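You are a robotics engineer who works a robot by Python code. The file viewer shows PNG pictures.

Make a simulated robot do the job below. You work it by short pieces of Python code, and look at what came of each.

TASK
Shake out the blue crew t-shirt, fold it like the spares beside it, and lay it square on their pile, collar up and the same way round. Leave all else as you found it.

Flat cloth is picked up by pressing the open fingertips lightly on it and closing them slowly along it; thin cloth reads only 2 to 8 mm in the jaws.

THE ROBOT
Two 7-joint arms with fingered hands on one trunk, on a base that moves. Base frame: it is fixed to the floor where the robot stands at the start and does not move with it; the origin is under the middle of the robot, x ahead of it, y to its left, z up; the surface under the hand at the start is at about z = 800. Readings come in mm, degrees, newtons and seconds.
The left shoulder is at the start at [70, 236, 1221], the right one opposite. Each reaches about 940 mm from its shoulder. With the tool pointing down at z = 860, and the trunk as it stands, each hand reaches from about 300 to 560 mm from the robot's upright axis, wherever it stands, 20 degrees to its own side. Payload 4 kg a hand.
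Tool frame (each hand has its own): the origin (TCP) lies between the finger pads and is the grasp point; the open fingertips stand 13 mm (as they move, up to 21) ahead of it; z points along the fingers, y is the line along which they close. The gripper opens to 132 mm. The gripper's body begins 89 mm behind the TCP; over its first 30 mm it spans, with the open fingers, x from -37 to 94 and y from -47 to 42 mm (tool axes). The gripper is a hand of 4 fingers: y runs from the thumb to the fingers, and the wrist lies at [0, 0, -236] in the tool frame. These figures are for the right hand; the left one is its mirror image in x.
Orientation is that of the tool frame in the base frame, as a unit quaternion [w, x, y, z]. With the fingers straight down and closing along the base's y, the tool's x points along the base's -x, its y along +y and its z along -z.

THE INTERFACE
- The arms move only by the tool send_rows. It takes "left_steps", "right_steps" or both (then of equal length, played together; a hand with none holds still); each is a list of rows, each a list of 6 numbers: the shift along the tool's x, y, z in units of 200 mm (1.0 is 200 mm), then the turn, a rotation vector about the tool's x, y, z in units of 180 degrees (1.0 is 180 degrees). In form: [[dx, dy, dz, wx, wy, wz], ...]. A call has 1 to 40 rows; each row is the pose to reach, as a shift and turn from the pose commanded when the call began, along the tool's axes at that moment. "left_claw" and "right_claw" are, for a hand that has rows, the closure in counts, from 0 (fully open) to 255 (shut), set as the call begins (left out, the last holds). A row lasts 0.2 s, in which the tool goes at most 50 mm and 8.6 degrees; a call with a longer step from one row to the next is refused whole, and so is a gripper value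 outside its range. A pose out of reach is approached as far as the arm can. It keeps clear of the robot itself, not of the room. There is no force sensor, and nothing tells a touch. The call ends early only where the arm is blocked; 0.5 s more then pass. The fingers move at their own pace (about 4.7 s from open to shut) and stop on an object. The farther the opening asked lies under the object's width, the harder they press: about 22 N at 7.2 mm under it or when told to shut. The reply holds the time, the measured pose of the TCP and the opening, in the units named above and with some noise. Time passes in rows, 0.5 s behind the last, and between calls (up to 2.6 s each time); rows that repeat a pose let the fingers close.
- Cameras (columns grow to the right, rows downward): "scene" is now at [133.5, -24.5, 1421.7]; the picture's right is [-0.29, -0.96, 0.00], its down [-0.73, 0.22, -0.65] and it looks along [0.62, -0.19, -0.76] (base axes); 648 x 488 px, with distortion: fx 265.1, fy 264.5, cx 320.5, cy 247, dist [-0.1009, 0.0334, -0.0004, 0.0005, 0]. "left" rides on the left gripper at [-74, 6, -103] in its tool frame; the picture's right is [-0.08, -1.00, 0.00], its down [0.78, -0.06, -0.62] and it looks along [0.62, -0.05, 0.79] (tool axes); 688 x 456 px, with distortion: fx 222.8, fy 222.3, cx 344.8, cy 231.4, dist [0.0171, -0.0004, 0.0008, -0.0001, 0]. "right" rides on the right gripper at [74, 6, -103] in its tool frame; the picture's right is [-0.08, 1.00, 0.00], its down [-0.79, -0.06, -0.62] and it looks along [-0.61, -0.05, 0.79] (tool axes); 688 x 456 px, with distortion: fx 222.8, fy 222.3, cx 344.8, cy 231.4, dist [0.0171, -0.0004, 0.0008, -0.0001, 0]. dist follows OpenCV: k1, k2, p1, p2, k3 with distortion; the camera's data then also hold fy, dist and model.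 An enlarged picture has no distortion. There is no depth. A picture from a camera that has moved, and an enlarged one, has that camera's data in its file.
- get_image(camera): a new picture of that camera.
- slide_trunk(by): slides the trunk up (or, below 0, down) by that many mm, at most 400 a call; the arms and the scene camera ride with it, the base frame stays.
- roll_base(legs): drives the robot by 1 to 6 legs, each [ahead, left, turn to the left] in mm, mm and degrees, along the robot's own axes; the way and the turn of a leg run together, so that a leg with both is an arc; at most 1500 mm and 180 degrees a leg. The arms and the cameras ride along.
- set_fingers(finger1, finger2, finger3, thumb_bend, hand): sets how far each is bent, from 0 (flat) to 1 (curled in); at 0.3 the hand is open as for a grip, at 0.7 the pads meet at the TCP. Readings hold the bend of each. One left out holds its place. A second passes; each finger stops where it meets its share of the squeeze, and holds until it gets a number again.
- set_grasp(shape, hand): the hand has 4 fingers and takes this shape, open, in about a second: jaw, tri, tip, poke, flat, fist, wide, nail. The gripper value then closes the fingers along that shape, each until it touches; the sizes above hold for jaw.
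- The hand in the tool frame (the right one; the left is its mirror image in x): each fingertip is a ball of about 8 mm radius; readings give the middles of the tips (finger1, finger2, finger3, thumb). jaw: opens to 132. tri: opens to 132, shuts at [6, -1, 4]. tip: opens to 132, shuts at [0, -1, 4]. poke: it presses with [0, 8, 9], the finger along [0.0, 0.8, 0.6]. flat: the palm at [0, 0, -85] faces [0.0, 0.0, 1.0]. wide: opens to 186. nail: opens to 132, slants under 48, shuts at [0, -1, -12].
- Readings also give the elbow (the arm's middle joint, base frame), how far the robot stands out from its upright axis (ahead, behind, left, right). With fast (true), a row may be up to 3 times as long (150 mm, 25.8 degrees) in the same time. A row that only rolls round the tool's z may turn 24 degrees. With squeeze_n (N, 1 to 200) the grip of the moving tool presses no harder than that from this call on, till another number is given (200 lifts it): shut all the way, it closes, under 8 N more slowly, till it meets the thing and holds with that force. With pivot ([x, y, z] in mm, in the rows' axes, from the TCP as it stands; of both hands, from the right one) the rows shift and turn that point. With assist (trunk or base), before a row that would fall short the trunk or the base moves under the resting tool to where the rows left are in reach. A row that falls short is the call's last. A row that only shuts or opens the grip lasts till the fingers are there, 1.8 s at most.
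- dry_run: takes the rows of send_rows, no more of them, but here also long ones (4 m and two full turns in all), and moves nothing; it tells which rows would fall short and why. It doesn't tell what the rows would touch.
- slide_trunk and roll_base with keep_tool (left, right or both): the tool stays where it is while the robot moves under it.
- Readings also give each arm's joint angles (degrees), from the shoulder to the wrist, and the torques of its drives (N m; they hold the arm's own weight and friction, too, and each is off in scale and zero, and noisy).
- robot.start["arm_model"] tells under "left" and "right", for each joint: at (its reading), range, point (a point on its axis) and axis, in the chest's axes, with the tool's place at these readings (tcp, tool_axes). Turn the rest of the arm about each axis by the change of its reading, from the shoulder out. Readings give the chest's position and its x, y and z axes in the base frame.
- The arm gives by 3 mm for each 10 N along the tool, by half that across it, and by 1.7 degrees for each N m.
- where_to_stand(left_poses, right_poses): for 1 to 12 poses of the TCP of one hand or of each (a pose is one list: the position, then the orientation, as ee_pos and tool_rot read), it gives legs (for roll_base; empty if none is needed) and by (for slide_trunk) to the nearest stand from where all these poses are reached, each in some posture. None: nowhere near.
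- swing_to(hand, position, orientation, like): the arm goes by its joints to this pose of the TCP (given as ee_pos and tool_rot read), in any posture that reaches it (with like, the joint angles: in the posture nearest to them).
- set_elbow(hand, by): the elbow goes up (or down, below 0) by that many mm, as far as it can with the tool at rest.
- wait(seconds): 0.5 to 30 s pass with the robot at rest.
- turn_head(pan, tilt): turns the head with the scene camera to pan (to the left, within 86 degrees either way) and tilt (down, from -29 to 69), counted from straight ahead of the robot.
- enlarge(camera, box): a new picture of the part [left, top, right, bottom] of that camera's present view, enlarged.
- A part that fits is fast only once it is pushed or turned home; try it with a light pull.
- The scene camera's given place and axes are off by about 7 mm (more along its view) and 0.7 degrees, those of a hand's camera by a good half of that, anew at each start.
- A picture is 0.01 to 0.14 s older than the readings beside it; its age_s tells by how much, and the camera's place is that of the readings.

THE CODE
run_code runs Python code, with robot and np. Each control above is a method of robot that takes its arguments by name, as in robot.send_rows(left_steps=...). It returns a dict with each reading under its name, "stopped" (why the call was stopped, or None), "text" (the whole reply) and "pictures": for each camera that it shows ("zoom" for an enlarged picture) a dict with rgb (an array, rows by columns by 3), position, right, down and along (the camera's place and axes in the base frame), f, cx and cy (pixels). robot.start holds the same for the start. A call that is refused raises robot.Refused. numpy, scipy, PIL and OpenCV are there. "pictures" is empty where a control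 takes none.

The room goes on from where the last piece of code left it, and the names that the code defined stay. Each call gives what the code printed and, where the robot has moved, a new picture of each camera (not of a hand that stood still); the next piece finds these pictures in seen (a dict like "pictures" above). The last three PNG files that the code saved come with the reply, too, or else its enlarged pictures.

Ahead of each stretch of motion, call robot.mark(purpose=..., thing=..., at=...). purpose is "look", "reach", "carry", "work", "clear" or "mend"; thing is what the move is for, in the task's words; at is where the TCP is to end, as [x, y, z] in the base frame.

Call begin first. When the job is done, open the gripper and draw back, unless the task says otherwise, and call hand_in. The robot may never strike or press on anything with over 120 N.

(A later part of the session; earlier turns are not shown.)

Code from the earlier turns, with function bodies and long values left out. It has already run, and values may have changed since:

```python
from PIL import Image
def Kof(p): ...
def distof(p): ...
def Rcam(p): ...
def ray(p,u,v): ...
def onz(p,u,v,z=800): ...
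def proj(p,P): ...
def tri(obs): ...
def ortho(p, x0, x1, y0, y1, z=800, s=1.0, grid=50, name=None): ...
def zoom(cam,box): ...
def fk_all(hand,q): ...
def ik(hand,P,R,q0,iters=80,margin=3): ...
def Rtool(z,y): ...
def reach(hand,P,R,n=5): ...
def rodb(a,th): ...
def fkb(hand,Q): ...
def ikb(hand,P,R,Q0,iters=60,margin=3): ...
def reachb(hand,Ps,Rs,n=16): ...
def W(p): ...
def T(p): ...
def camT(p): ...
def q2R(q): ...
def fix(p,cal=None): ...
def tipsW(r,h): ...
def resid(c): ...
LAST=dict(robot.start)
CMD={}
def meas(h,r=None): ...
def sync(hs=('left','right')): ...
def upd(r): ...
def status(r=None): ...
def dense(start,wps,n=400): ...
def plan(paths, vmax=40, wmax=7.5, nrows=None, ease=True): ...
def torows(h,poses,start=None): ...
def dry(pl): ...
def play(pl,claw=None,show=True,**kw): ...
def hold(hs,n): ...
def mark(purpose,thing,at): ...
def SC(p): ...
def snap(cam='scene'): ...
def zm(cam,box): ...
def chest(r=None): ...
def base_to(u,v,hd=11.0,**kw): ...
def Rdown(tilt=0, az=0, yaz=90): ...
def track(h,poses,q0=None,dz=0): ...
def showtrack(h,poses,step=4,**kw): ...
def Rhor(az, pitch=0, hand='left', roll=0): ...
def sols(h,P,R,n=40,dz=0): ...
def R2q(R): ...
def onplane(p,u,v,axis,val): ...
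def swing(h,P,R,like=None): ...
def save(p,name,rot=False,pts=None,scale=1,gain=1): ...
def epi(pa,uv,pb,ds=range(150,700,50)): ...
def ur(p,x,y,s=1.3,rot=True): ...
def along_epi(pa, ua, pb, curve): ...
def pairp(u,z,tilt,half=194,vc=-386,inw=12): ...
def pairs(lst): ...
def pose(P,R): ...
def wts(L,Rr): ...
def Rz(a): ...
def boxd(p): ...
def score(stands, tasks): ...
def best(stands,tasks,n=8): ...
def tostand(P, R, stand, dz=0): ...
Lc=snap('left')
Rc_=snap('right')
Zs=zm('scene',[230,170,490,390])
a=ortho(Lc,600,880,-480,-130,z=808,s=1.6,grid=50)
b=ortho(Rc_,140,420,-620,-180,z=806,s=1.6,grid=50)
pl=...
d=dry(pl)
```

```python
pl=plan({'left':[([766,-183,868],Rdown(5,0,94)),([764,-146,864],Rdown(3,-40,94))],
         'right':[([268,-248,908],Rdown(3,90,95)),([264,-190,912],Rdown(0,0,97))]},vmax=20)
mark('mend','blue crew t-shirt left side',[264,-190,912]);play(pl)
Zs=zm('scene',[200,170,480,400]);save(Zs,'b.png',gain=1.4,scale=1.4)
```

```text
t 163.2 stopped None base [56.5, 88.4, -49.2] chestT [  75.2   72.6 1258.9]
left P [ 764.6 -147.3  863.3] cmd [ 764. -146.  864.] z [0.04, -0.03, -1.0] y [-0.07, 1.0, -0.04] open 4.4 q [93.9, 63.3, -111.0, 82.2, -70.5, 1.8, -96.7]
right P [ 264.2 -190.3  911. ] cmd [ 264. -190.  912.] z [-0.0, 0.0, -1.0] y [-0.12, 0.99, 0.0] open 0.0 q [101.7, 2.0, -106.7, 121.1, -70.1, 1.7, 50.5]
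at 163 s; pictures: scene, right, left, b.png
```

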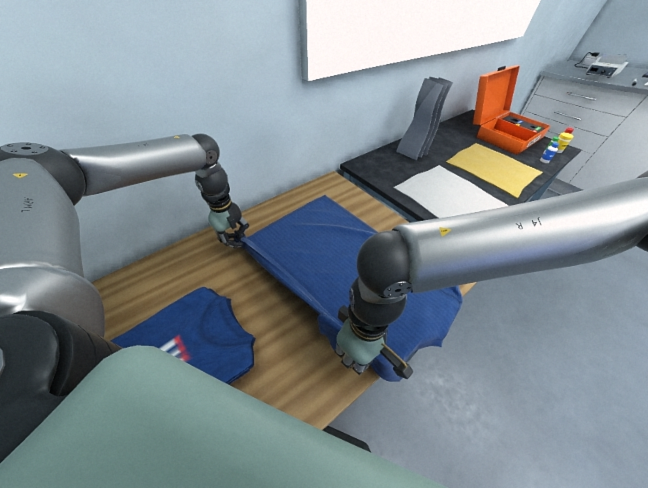

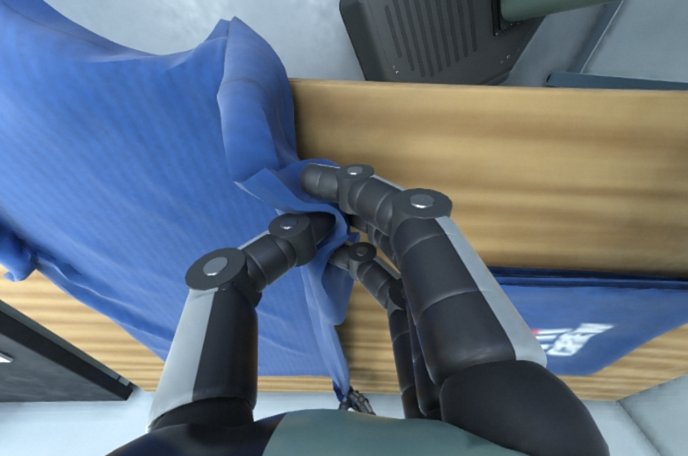

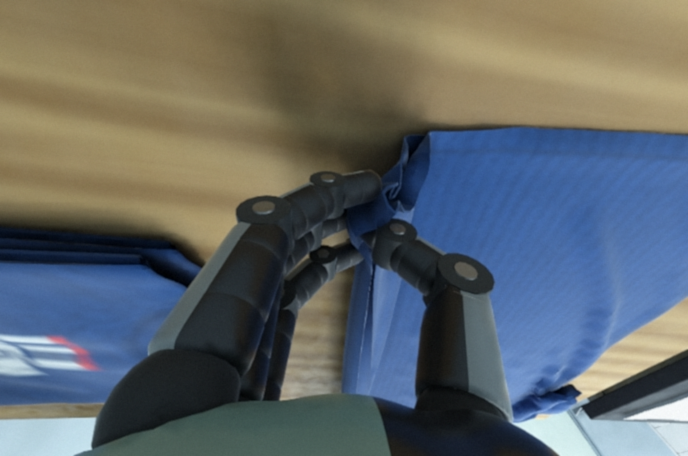

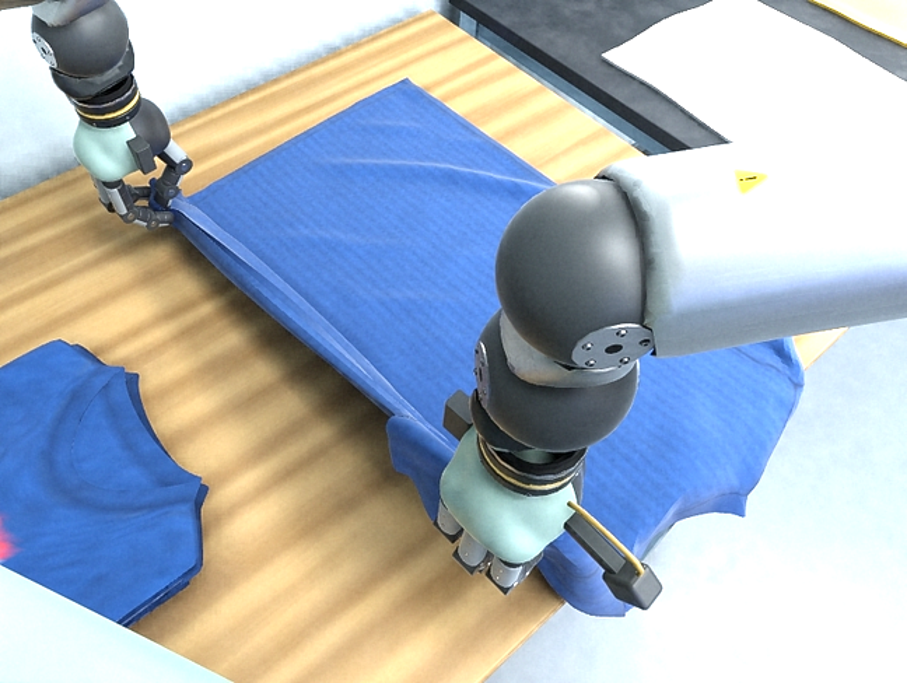

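```python
pl=plan({'left':[([764,-134,838],Rdown(3,-40,94)),([766,-165,844],Rdown(5,0,94)),([768,-195,836],Rdown(8,60,94))],
         'right':[([263,-168,866],Rdown(0,0,97)),([267,-226,874],Rdown(3,90,95)),([272,-282,850],Rdown(8,90,94))]},vmax=20)
mark('work','blue crew t-shirt left side',[272,-282,850]);play(pl)
Zs=zm('scene',[200,170,480,400]);save(Zs,'b.png',gain=1.4,scale=1.4);ortho(Zs,100,900,-660,-100,z=808,s=1,name='o.png');
```

```text
t 166.0 stopped None base [56.5, 88.4, -49.2] chestT [  74.9   71.7 1258.7]
left P [ 768.8 -196.4  834.8] cmd [ 768. -195.  836.] z [0.07, 0.12, -0.99] y [-0.07, 0.99, 0.12] open 4.4 q [89.5, 45.1, -113.5, 62.0, -74.3, 5.1, -97.9]
right P [ 272.1 -282.4  849.4] cmd [ 272. -282.  850.] z [0.0, 0.14, -0.99] y [-0.07, 0.99, 0.14] open 0.0 q [96.1, 12.5, -115.6, 106.0, -60.6, 5.9, 27.9]
at 166 s; pictures: scene, right, left, b.png, o.png
```

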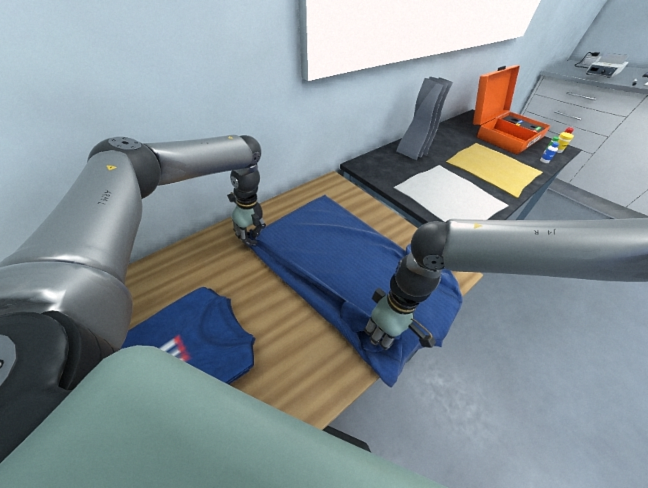

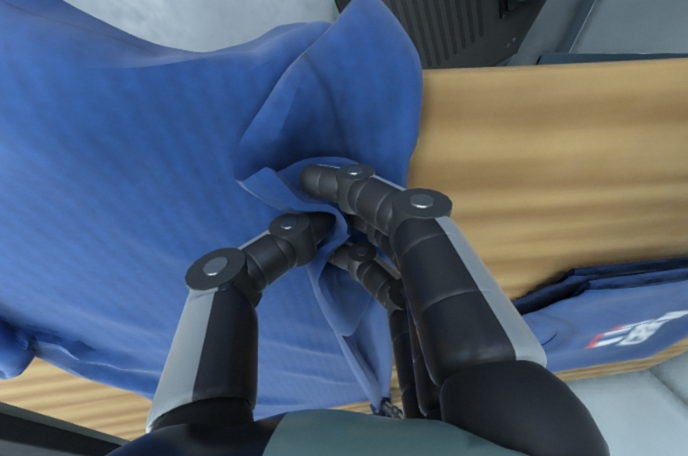

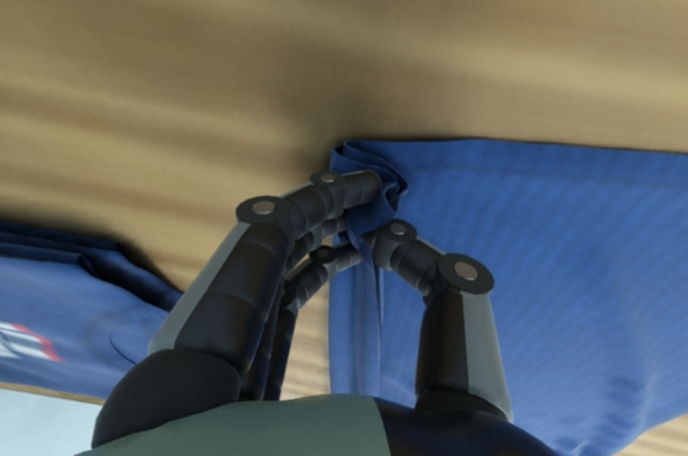

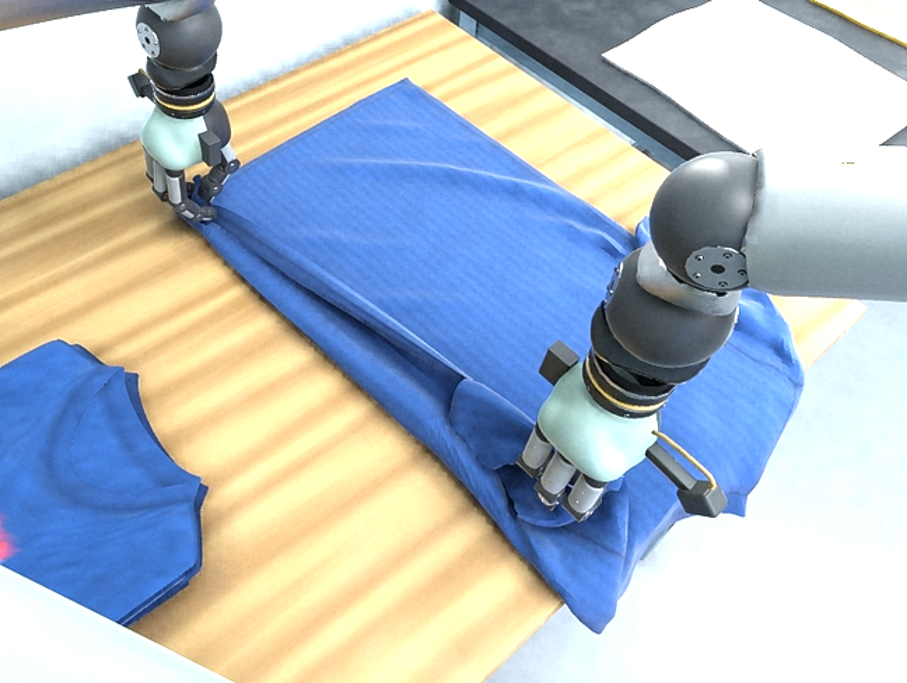

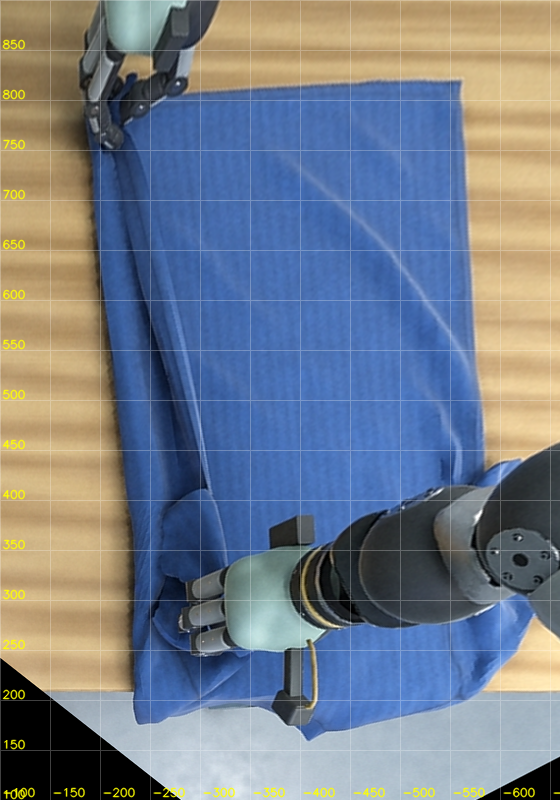

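```python
pl=plan({'left':[([768,-198,829],Rdown(8,60,94))],'right':[([273,-290,838],Rdown(10,90,94))]},vmax=10)
mark('clear','blue crew t-shirt left side',[273,-290,838]);play(pl,show=False)
for h in ('left','right'): upd(robot.set_fingers(hand=h,finger1=0.69,finger2=0.57,finger3=0.69,thumb_bend=0.33))
print(LAST['left_fingertips'],LAST['right_fingertips'])
Zs=zm('scene',[200,170,480,400]);save(Zs,'b.png',gain=1.4,scale=1.4)
```

```text
[[-22.9, 9.8, 4.9], [0.2, 31.4, 4.8], [23.4, 8.5, 5.3], [0.0, -75.2, 2.8]] [[22.9, 9.0, 4.9], [-0.1, 27.5, 5.2], [-22.2, 10.3, 5.3], [0.0, -59.8, 5.3]]
at 170 s; pictures: scene, right, left, b.png
```

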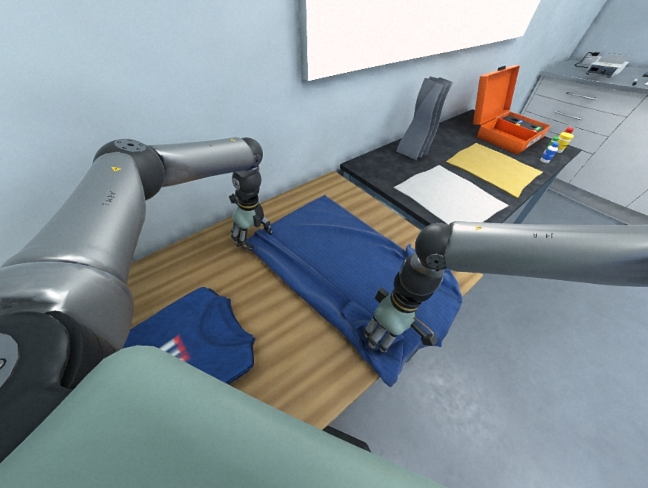

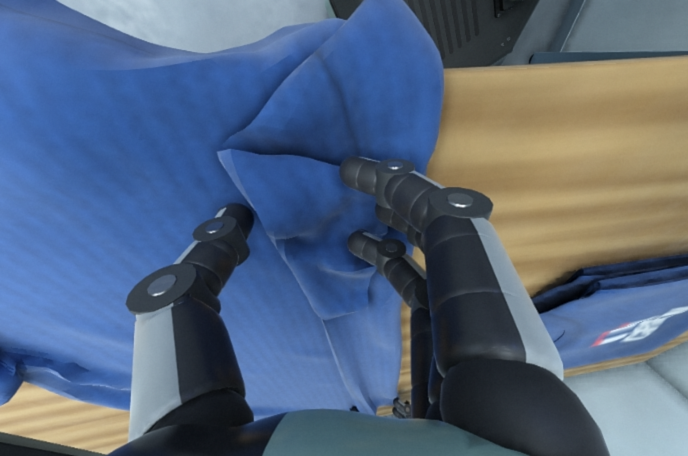

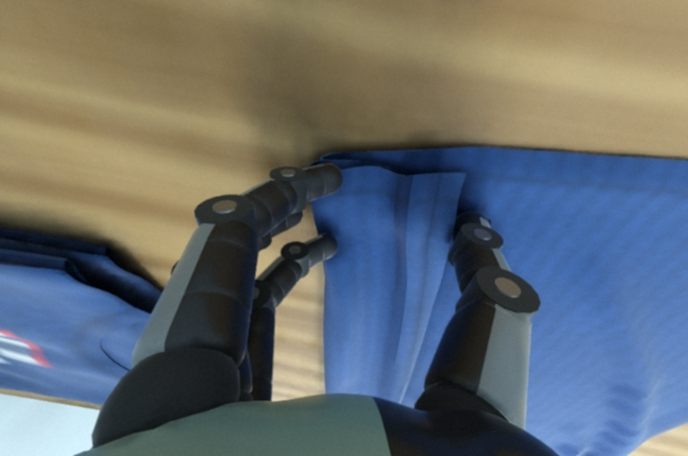

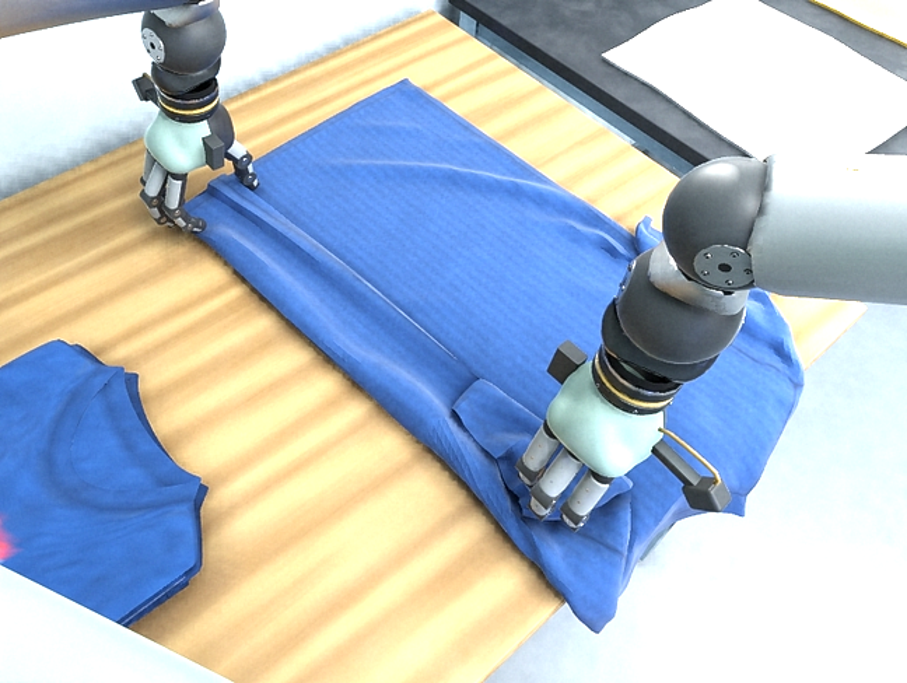

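```python
STR=(80,-240,-62)
gl=tostand([778,-548,915],Rdown(6,-20,93),STR);gr=tostand([305,-640,915],Rdown(0,0,90),STR)
print(gl[0],gr[0])
pl=plan({'left':[([768,-212,850],Rdown(8,40,94)),([772,-222,900],Rdown(7,0,94)),gl],'right':[([274,-292,865],Rdown(8,90,94)),([285,-305,905],Rdown(4,90,93)),gr]},vmax=30)
d=dry(pl)
if 'every row is in reach' in d['text']:
    mark('reach','blue crew t-shirt right side',[305,-640,915]);play(pl,show=False)
    base_to(STR[0],STR[1],11+STR[2])
    Lc=snap('left');Rc_=snap('right');Sc=snap()
    a=ortho(Lc,640,880,-680,-380,z=803,s=1.8,grid=50);b=ortho(Rc_,200,440,-740,-440,z=808,s=1.8,grid=50)
    Image.fromarray(np.hstack([a,b])).save('a.png');ortho(Sc,100,900,-760,-100,z=805,s=1,name='o.png')
```

```text
[ 782.1 -214.2  915. ] [ 312.2 -321.   915. ]
every row is in reach
left fingertips at the last pose, as now bent (base frame): [[829.0, -46.0, 911.0], [801.0, -32.0, 908.0], [785.0, -59.0, 907.0], [830.0, -134.0, 914.0]]
right fingertips at the last pose, as now bent (base frame): [[343.0, -252.0, 910.0], [361.0, -229.0, 910.0], [388.0, -241.0, 910.0], [381.0, -315.0, 910.0]]
t 174.1 stopped None base [121.2, -222.0, -51.0] chestT [  81.5 -244.9 1259.5]
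left P [ 779.8 -554.6  913.8] cmd [ 779.8 -554.6  913.8] z [0.1, -0.03, -0.99] y [-0.05, 1.0, -0.04] open 73.0 q [100.7, 51.9, -115.6, 71.9, -72.8, 6.1, -94.6]
right P [ 305.7 -645.4  913.8] cmd [ 305.7 -645.4  913.8] z [-0.0, 0.0, -1.0] y [0.0, 1.0, 0.0] open 72.6 q [103.4, 7.6, -111.9, 101.0, -67.7, 9.3, 30.9]
at 174 s; pictures: scene, right, left, a.png, o.png
```

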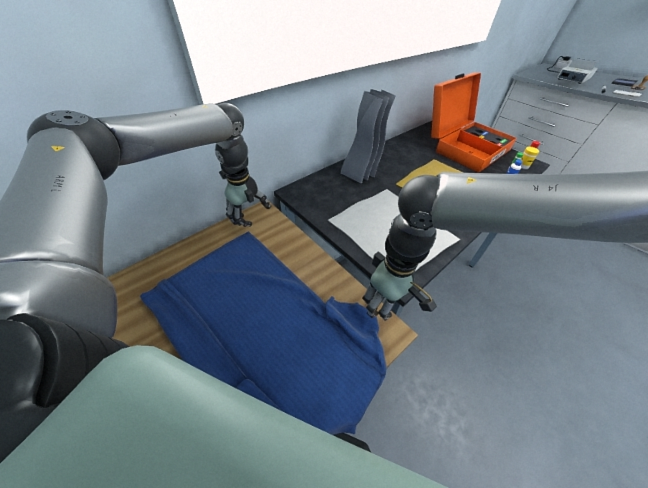

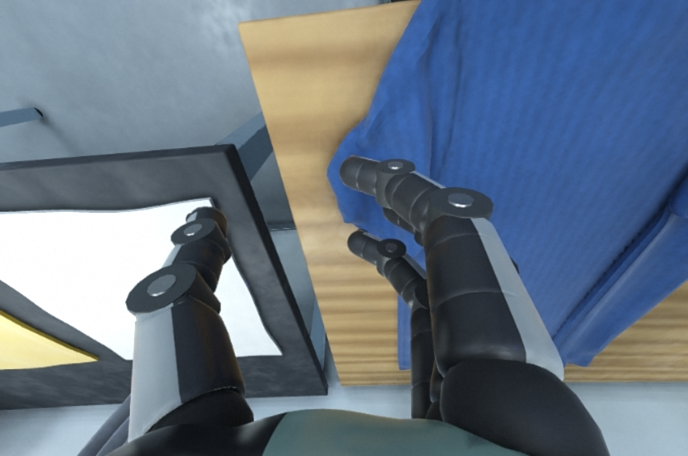

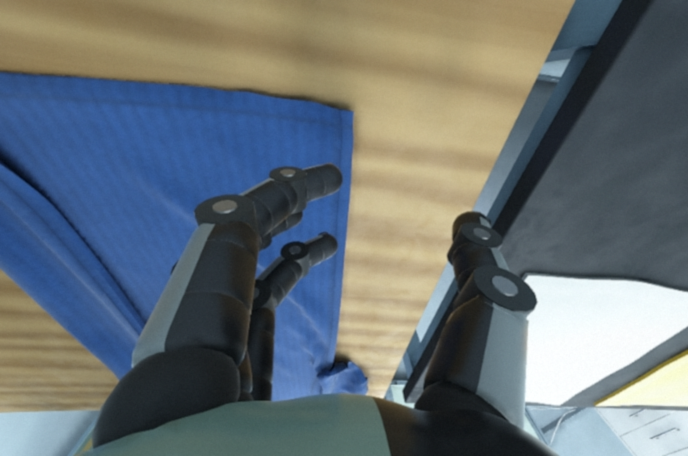

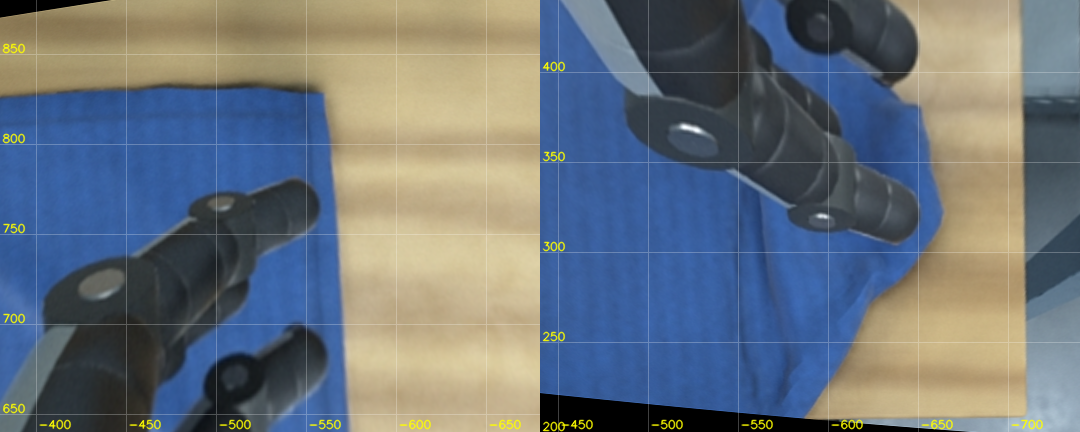

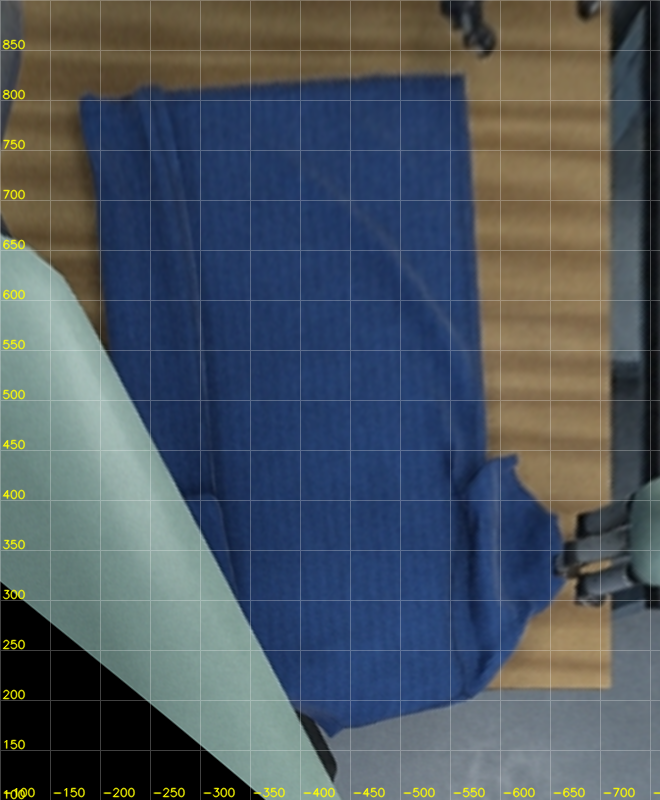

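```python
RLp=Rdown(3,40,94);RRp=Rdown(3,90,90)
pl=plan({'left':[([791,-551,880],Rdown(5,0,94)),([792,-550,840],RLp),([792,-550,816],RLp)],'right':[([318,-648,880],RRp),([325,-648,840],RRp),([325,-648,814],RRp)]},vmax=16)
d=dry(pl)
if 'every row is in reach' in d['text']:
    mark('reach','blue crew t-shirt right side',[325,-648,814]);play(pl,claw={'left':178,'right':178})
    print(T(tipsW(LAST,'left')),T(tipsW(LAST,'right')))
```

```text
every row is in reach
left fingertips at the last pose, as now bent (base frame): [[902.0, -372.0, 813.0], [874.0, -358.0, 813.0], [858.0, -385.0, 811.0], [902.0, -460.0, 811.0]]
right fingertips at the last pose, as now bent (base frame): [[419.0, -569.0, 810.0], [437.0, -543.0, 811.0], [464.0, -559.0, 810.0], [457.0, -647.0, 808.0]]
t 176.2 stopped None base [121.2, -222.0, -51.0] chestT [  81.8 -244.1 1259.6]
left P [ 791.8 -549.2  816.5] cmd [ 792. -550.  816.] z [0.04, 0.03, -1.0] y [-0.07, 1.0, 0.03] open 38.5 q [88.2, 43.3, -117.7, 53.7, -66.3, 12.8, -100.2]
right P [ 325.3 -647.5  814.9] cmd [ 325. -648.  814.] z [0.0, 0.05, -1.0] y [0.0, 1.0, 0.05] open 40.0 q [92.2, 3.0, -117.6, 88.0, -61.4, 5.4, 23.5]
[[ 812.8 -521.6  813.4]
 [ 789.8 -523.9  811.4]
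 [ 767.4 -525.1  811.7]
 [ 794.3 -578.4  812.9]] [[ 302.5 -619.4  810.3]
 [ 326.  -621.   811.1]
 [ 348.5 -619.8  811.3]
 [ 325.5 -677.6  810.8]]
at 176 s; pictures: scene, right, left
```

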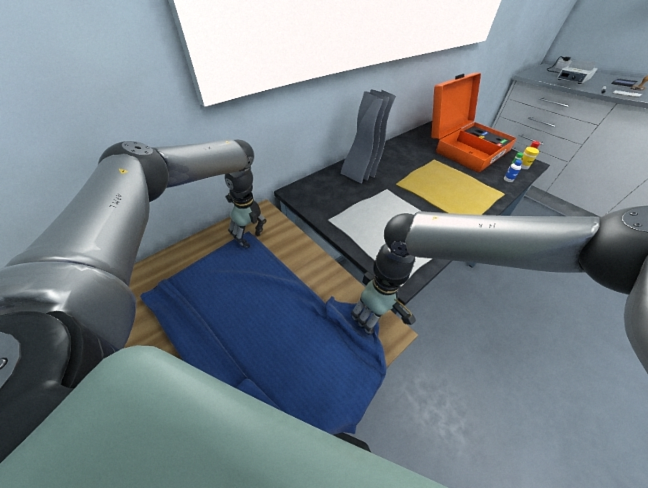

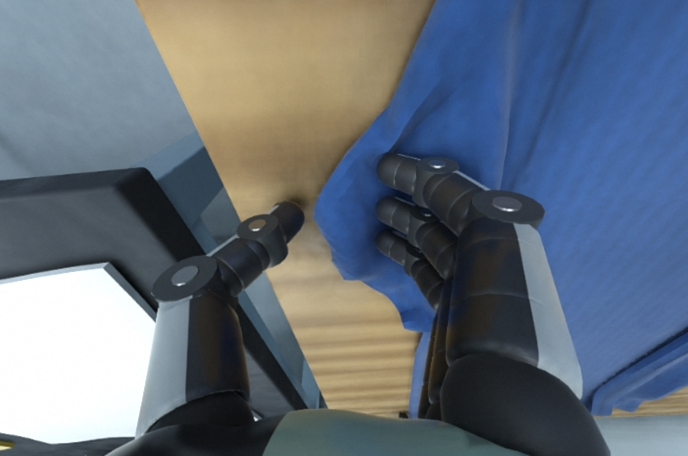

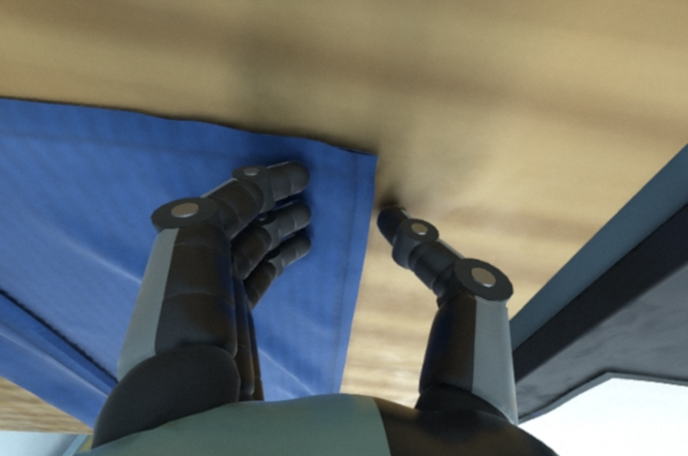

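```python
pl={}
for h,R in (('left',Rdown(4.5,62,94)),('right',Rdown(5,90,90))):
    P=CMD[h][0];pl[h]=[(P+[0,14*min(1,(i+1)/7),-1.2+(0.8 if i>6 else 0)],R) for i in range(9)]
play(pl,claw={'left':255,'right':255})
print(LAST['left_fingertips'],LAST['right_fingertips'])
```

```text
t 178.6 stopped None base [121.2, -222.0, -51.0] chestT [  80.9 -243.6 1260.2]
left P [ 792.  -534.9  817.7] cmd [ 792.  -536.   815.6] z [0.04, 0.07, -1.0] y [-0.07, 1.0, 0.07] open 0.0 q [88.4, 43.4, -118.6, 53.8, -68.0, 12.7, -100.7]
right P [ 325.4 -633.4  815. ] cmd [ 325.  -634.   813.6] z [0.01, 0.09, -1.0] y [0.0, 1.0, 0.09] open 0.0 q [92.0, 3.2, -117.6, 89.0, -60.1, 6.6, 24.3]
[[-22.9, 0.8, 5.6], [0.5, 6.9, 6.9], [22.3, 3.0, 6.1], [1.1, -12.6, 5.0]] [[23.4, -4.4, 3.3], [0.0, 7.1, 6.8], [-23.0, -2.2, 3.6], [-0.3, -11.2, 3.2]]
at 179 s; pictures: scene, right, left
```

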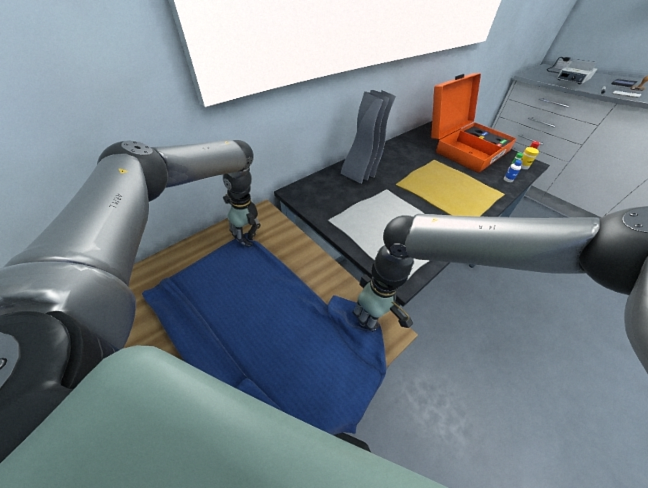

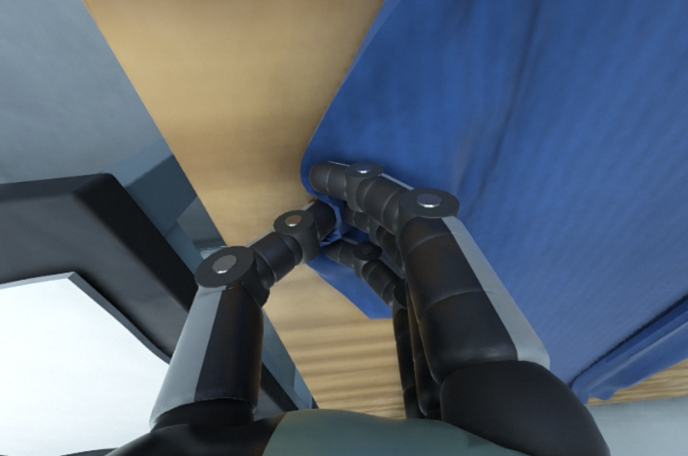

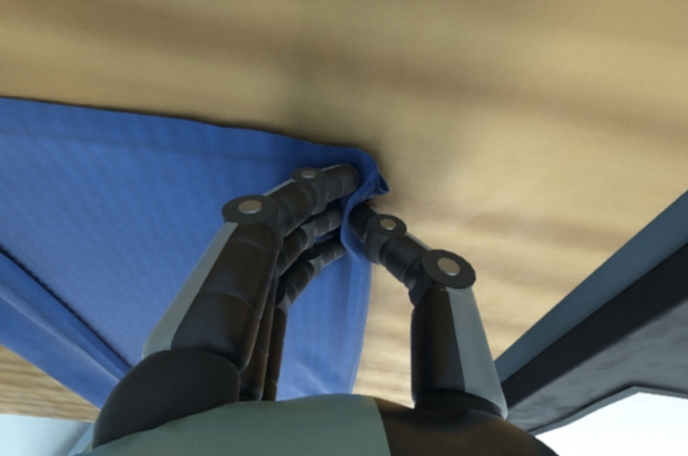

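```python
pl=plan({'left':[([792,-524,842],Rdown(4,40,94)),([789,-470,862],Rdown(3,0,94)),([787,-422,843],Rdown(3,-40,94))],
         'right':[([322,-612,868],Rdown(4,90,91)),([312,-510,918],Rdown(6,90,92)),([303,-408,872],Rdown(10,90,93))]},vmax=22)
d=dry(pl)
if 'every row is in reach' in d['text']:
    mark('work','blue crew t-shirt right side',[303,-408,872]);play(pl)
    print(LAST['left_fingertips'],LAST['right_fingertips'])
    Zs=zm('scene',[120,215,420,445]);save(Zs,'b.png',gain=1.4,scale=1.4);ortho(Zs,100,900,-660,-100,z=808,s=1,name='o.png');
```

```text
every row is in reach
left fingertips at the last pose, as now bent (base frame): [[877.0, -265.0, 844.0], [851.0, -255.0, 837.0], [832.0, -273.0, 840.0], [855.0, -271.0, 841.0]]
right fingertips at the last pose, as now bent (base frame): [[355.0, -356.0, 871.0], [373.0, -332.0, 866.0], [400.0, -344.0, 871.0], [377.0, -349.0, 868.0]]
t 183.1 stopped None base [121.2, -222.0, -51.0] chestT [  82.  -242.7 1259.9]
left P [ 786.3 -421.2  843. ] cmd [ 787. -422.  843.] z [0.04, -0.04, -1.0] y [-0.07, 1.0, -0.04] open 0.0 q [94.8, 71.2, -115.7, 84.5, -66.3, 1.7, -100.5]
right P [ 302.8 -407.2  872.4] cmd [ 303. -408.  872.] z [0.0, 0.17, -0.98] y [-0.05, 0.98, 0.17] open 0.0 q [92.3, -8.5, -106.4, 112.6, -65.0, 0.8, 55.0]
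[[-23.0, -11.0, -0.5], [-0.1, 11.8, 7.8], [23.1, -8.0, 0.9], [0.5, -5.0, 1.5]] [[23.0, -9.9, -1.2], [0.1, 11.2, 8.9], [-22.7, -9.0, 0.5], [0.1, -1.7, 0.0]]
at 183 s; pictures: scene, right, left, b.png, o.png
```

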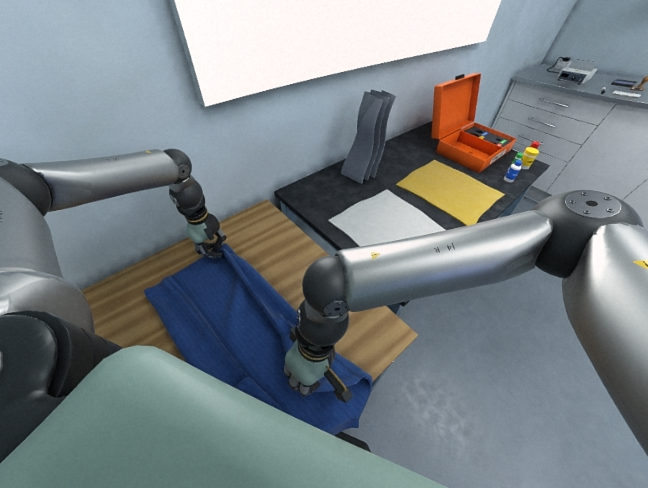

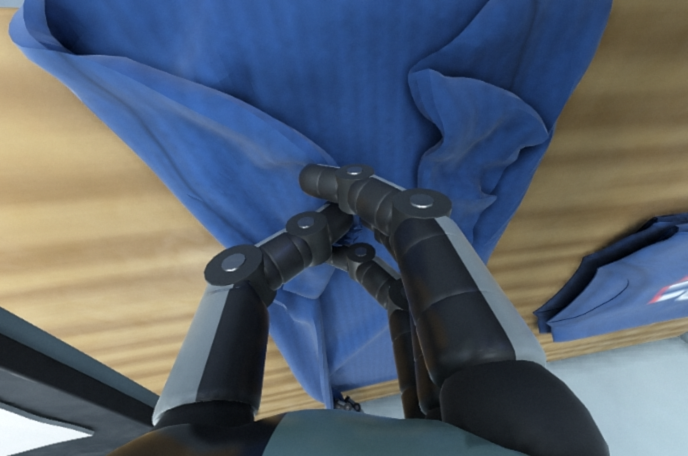

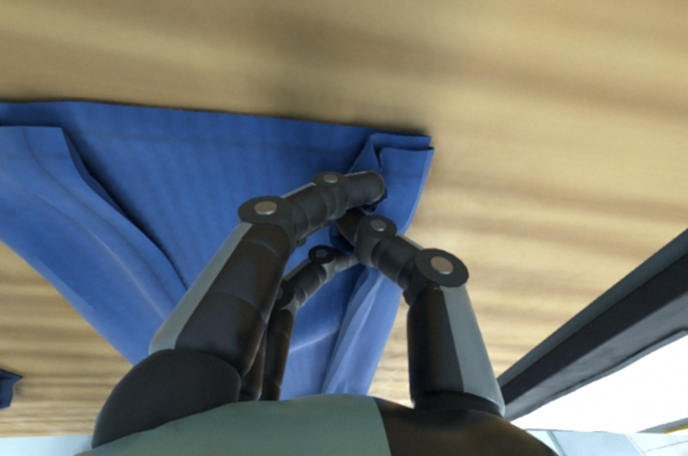

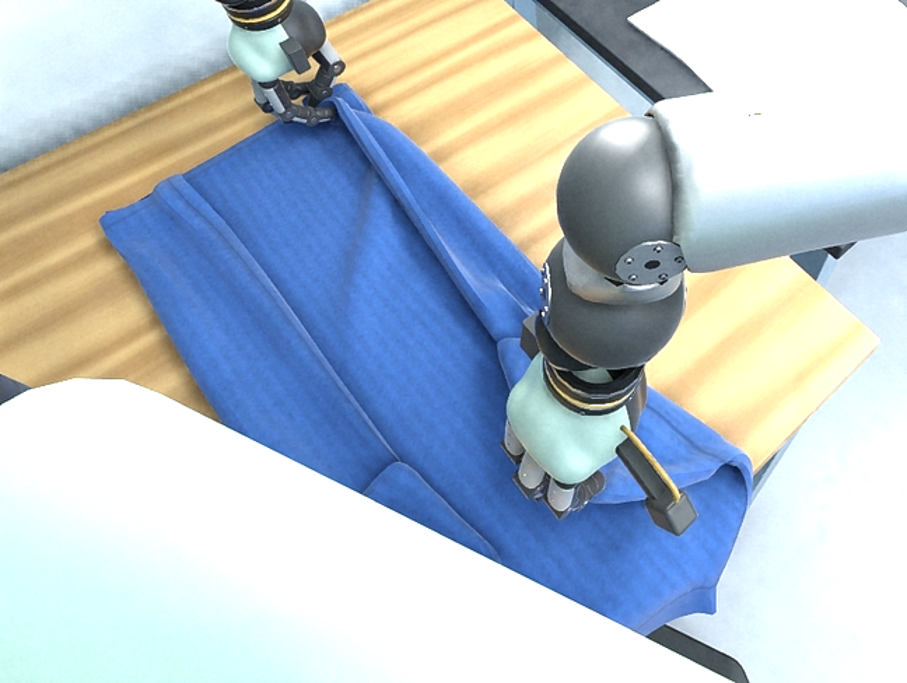

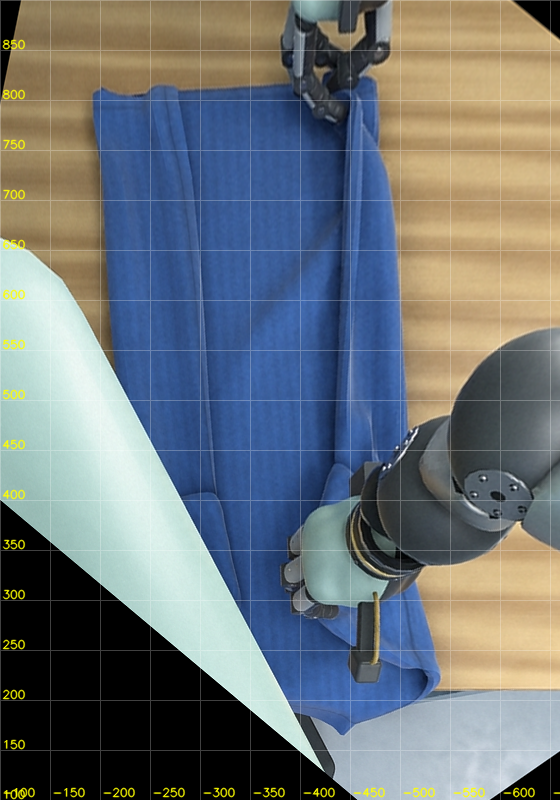

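```python
Lc=snap('left');Rc_=snap('right')
print('hem fold',onz(Lc,433,142,812),'mid',onz(Lc,410,225,818),onz(Lc,370,385,815))
print('R fold',[onz(Rc_,*uv,818).round() for uv in ((10,35),(80,100),(160,190),(215,240),(285,370))])
print('L fold',[onz(Rc_,*uv,812).round() for uv in ((609,5),(580,80),(548,160),(490,250))])
ortho(Rc_,170,520,-600,-180,z=812,s=1.8,name='a.png');
```

```text
hem fold [ 829.4 -468.4  812. ] mid [ 773.2 -470.9  818. ] [ 481.3 -504.2  815. ]
R fold [array([ 220., -543.,  818.]), array([ 244., -533.,  818.]), array([ 297., -523.,  818.]), array([ 344., -505.,  818.]), array([ 608., -499.,  818.])]
L fold [array([ 211., -233.,  812.]), array([ 248., -225.,  812.]), array([ 307., -214.,  812.]), array([ 413., -226.,  812.])]
at 183 s; pictures: a.png
```

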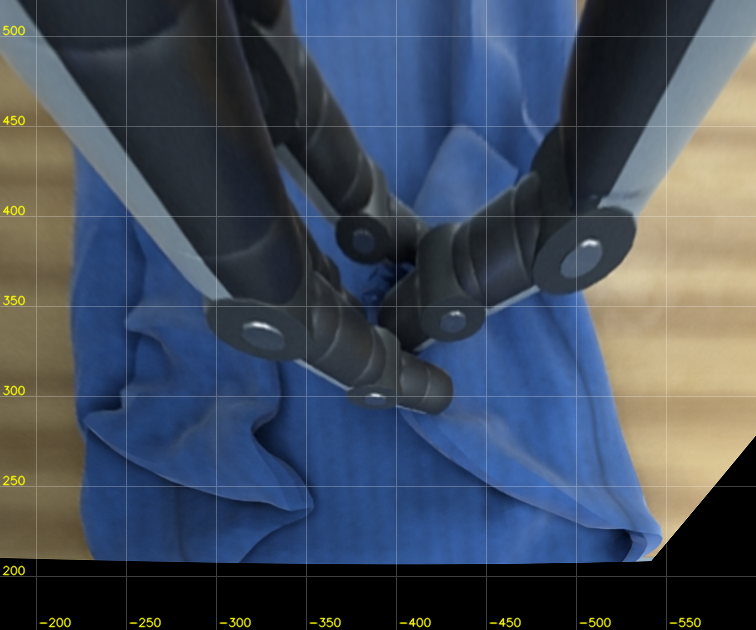

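```python
pl=plan({'left':[([788,-411,838],Rdown(3,-40,94)),([789,-406,830],Rdown(3,-40,94))],
         'right':[([302,-372,858],Rdown(12,90,93)),([301,-350,838],Rdown(14,90,93))]},vmax=14)
d=dry(pl)
if 'every row is in reach' in d['text']:
    mark('work','blue crew t-shirt right side',[301,-350,838]);play(pl)
    Zs=zm('scene',[120,215,420,445]);save(Zs,'b.png',gain=1.4,scale=1.4);ortho(Zs,100,900,-660,-100,z=812,s=1,name='o.png');
```

```text
every row is in reach
left fingertips at the last pose, as now bent (base frame): [[877.0, -252.0, 832.0], [849.0, -236.0, 823.0], [832.0, -261.0, 829.0], [853.0, -252.0, 829.0]]
right fingertips at the last pose, as now bent (base frame): [[342.0, -300.0, 836.0], [359.0, -273.0, 832.0], [387.0, -288.0, 837.0], [363.0, -287.0, 838.0]]
t 185.1 stopped None base [121.2, -222.0, -51.0] chestT [  82.  -242.5 1259.9]
left P [ 788.4 -405.3  830. ] cmd [ 789. -406.  830.] z [0.04, -0.04, -1.0] y [-0.07, 1.0, -0.04] open 0.0 q [93.3, 73.0, -116.1, 84.9, -64.4, 1.2, -101.7]
right P [ 300.5 -349.3  837.8] cmd [ 301. -350.  838.] z [-0.0, 0.24, -0.97] y [-0.05, 0.97, 0.24] open 0.0 q [85.8, -13.4, -109.3, 110.1, -61.9, -3.3, 56.5]
at 185 s; pictures: scene, right, left, b.png, o.png
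```

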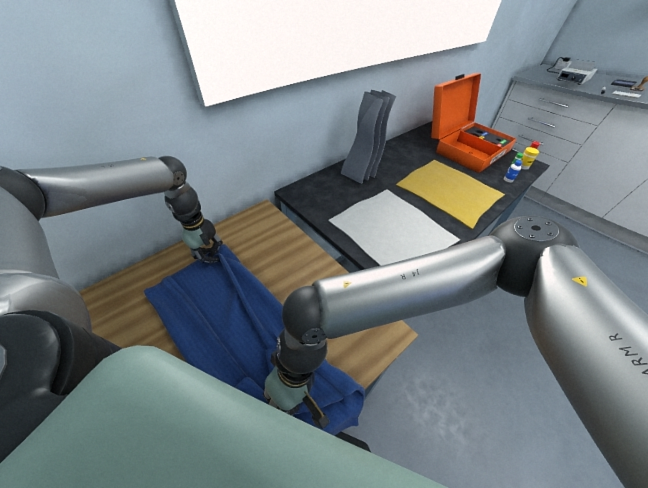

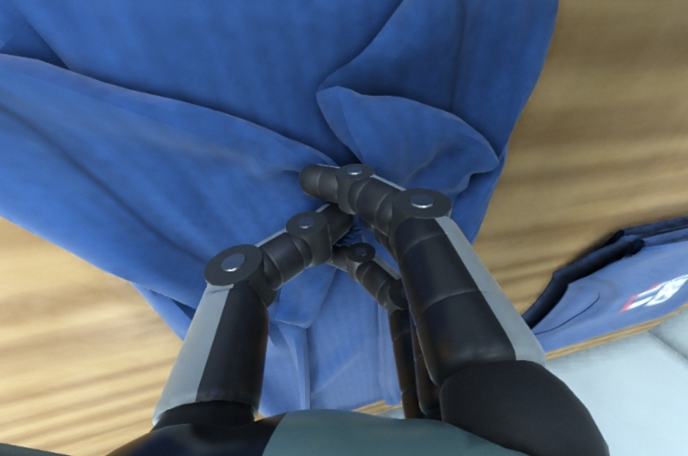

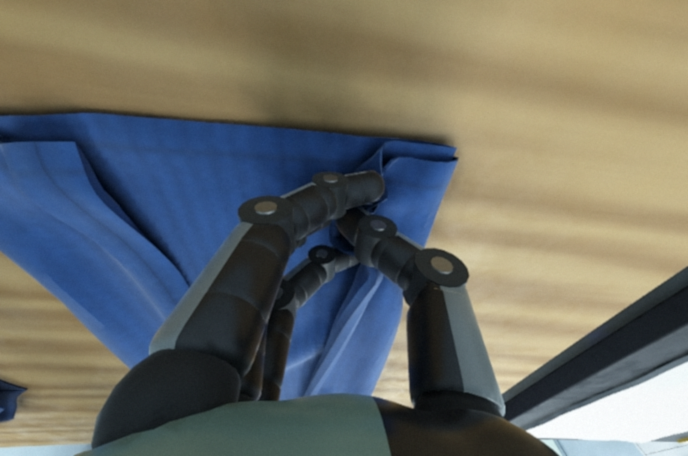

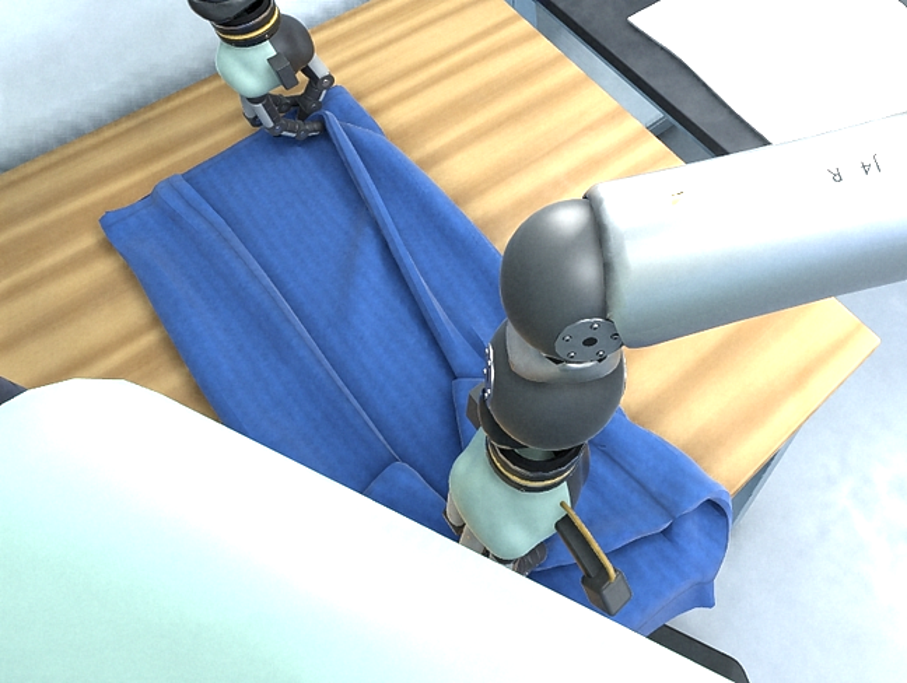

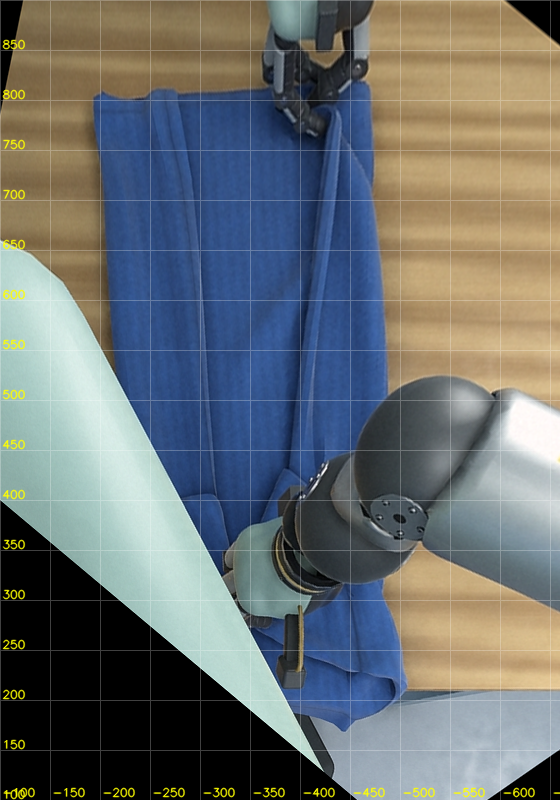

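```python
mark('clear','blue crew t-shirt right side',CMD['right'][0])
for h in ('left','right'): upd(robot.set_fingers(hand=h,finger1=0.47,finger2=0.36,finger3=0.47,thumb_bend=0.66))
print(LAST['left_fingertips'],LAST['right_fingertips'])
```

```text
[[-22.3, 44.7, 5.0], [0.4, 64.3, 4.3], [22.9, 46.6, 5.6], [-0.6, -16.0, 2.4]] [[23.5, 18.4, 4.9], [-0.1, 44.4, 10.4], [-22.6, 19.0, 6.0], [0.0, -15.9, 2.7]]
at 188 s; pictures: scene, right, left
```

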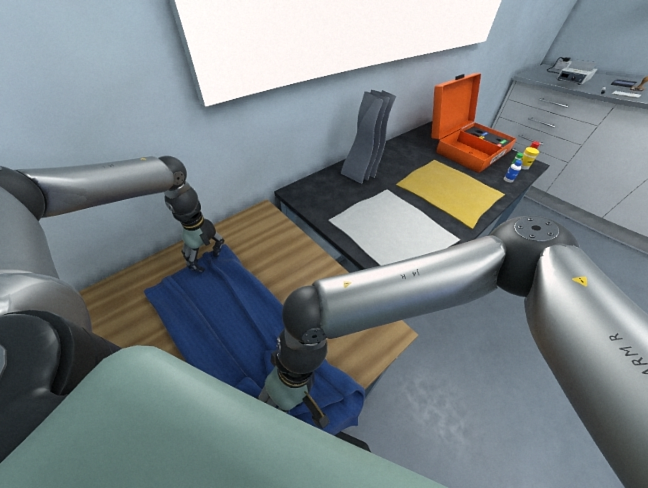

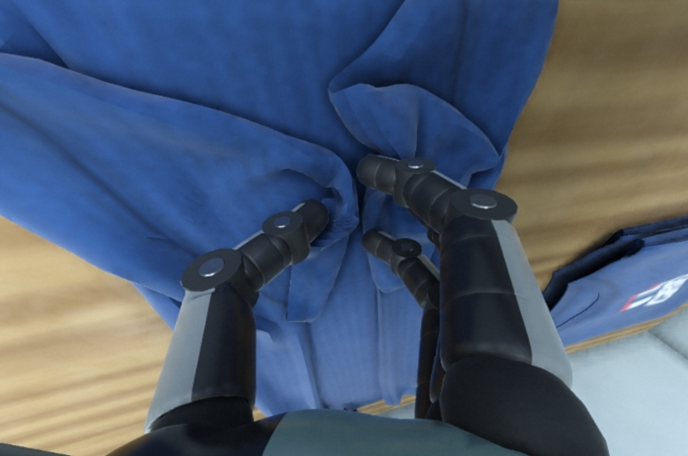

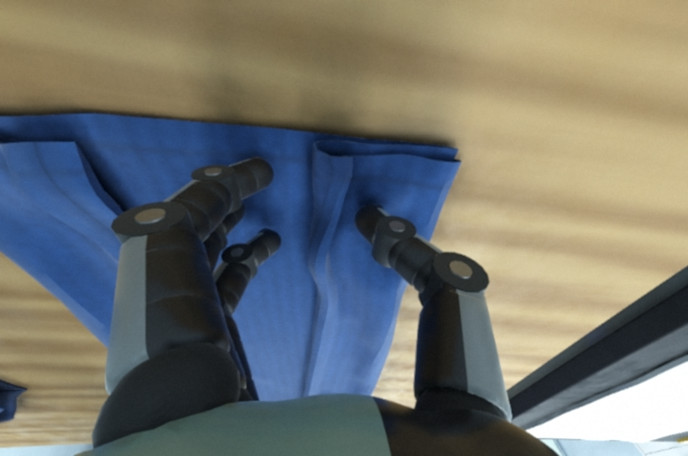

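```python
STH=(125,-355,3)
gl=tostand([715,-50,945],Rdown(8,0,170),STH);gr=tostand([560,-370,945],Rdown(5,0,165),STH)
print(gl[0],gr[0])
pl=plan({'left':[([788,-408,870],Rdown(3,-40,94)),gl],'right':[([301,-356,880],Rdown(12,90,93)),gr]},vmax=35)
d=dry(pl)
if 'every row is in reach' in d['text']:
    mark('reach','blue crew t-shirt hem',[560,-370,945]);play(pl,claw={'left':170,'right':170},show=False)
    base_to(STH[0],STH[1],11+STH[2])
    upd(robot.turn_head(pan=0,tilt=55))
```

```text
[ 607.9 -648.3  945. ] [ 252.4 -643.   945. ]
every row is in reach
left fingertips at the last pose, as now bent (base frame): [[721.0, -469.0, 935.0], [693.0, -463.0, 932.0], [680.0, -489.0, 933.0], [727.0, -534.0, 945.0]]
right fingertips at the last pose, as now bent (base frame): [[333.0, -549.0, 936.0], [348.0, -524.0, 934.0], [376.0, -533.0, 936.0], [376.0, -597.0, 944.0]]
t 195.1 stopped None base [193.3, -323.8, 14.3] chestT [ 132.3 -353.2 1259. ]
left P [718.4 -42.1 945.3] cmd [718.4 -42.1 945.3] z [0.14, -0.0, -0.99] y [-0.98, 0.16, -0.14] open 44.0 q [102.6, 42.8, -109.9, 90.8, -72.6, 3.3, -55.1]
right P [ 565.4 -363.   945.3] cmd [ 565.4 -363.   945.3] z [0.09, 0.0, -1.0] y [-0.96, 0.25, -0.08] open 43.1 q [109.7, 15.0, -111.9, 117.2, -68.0, 4.5, 28.5]
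at 196 s; pictures: scene, right, left
```

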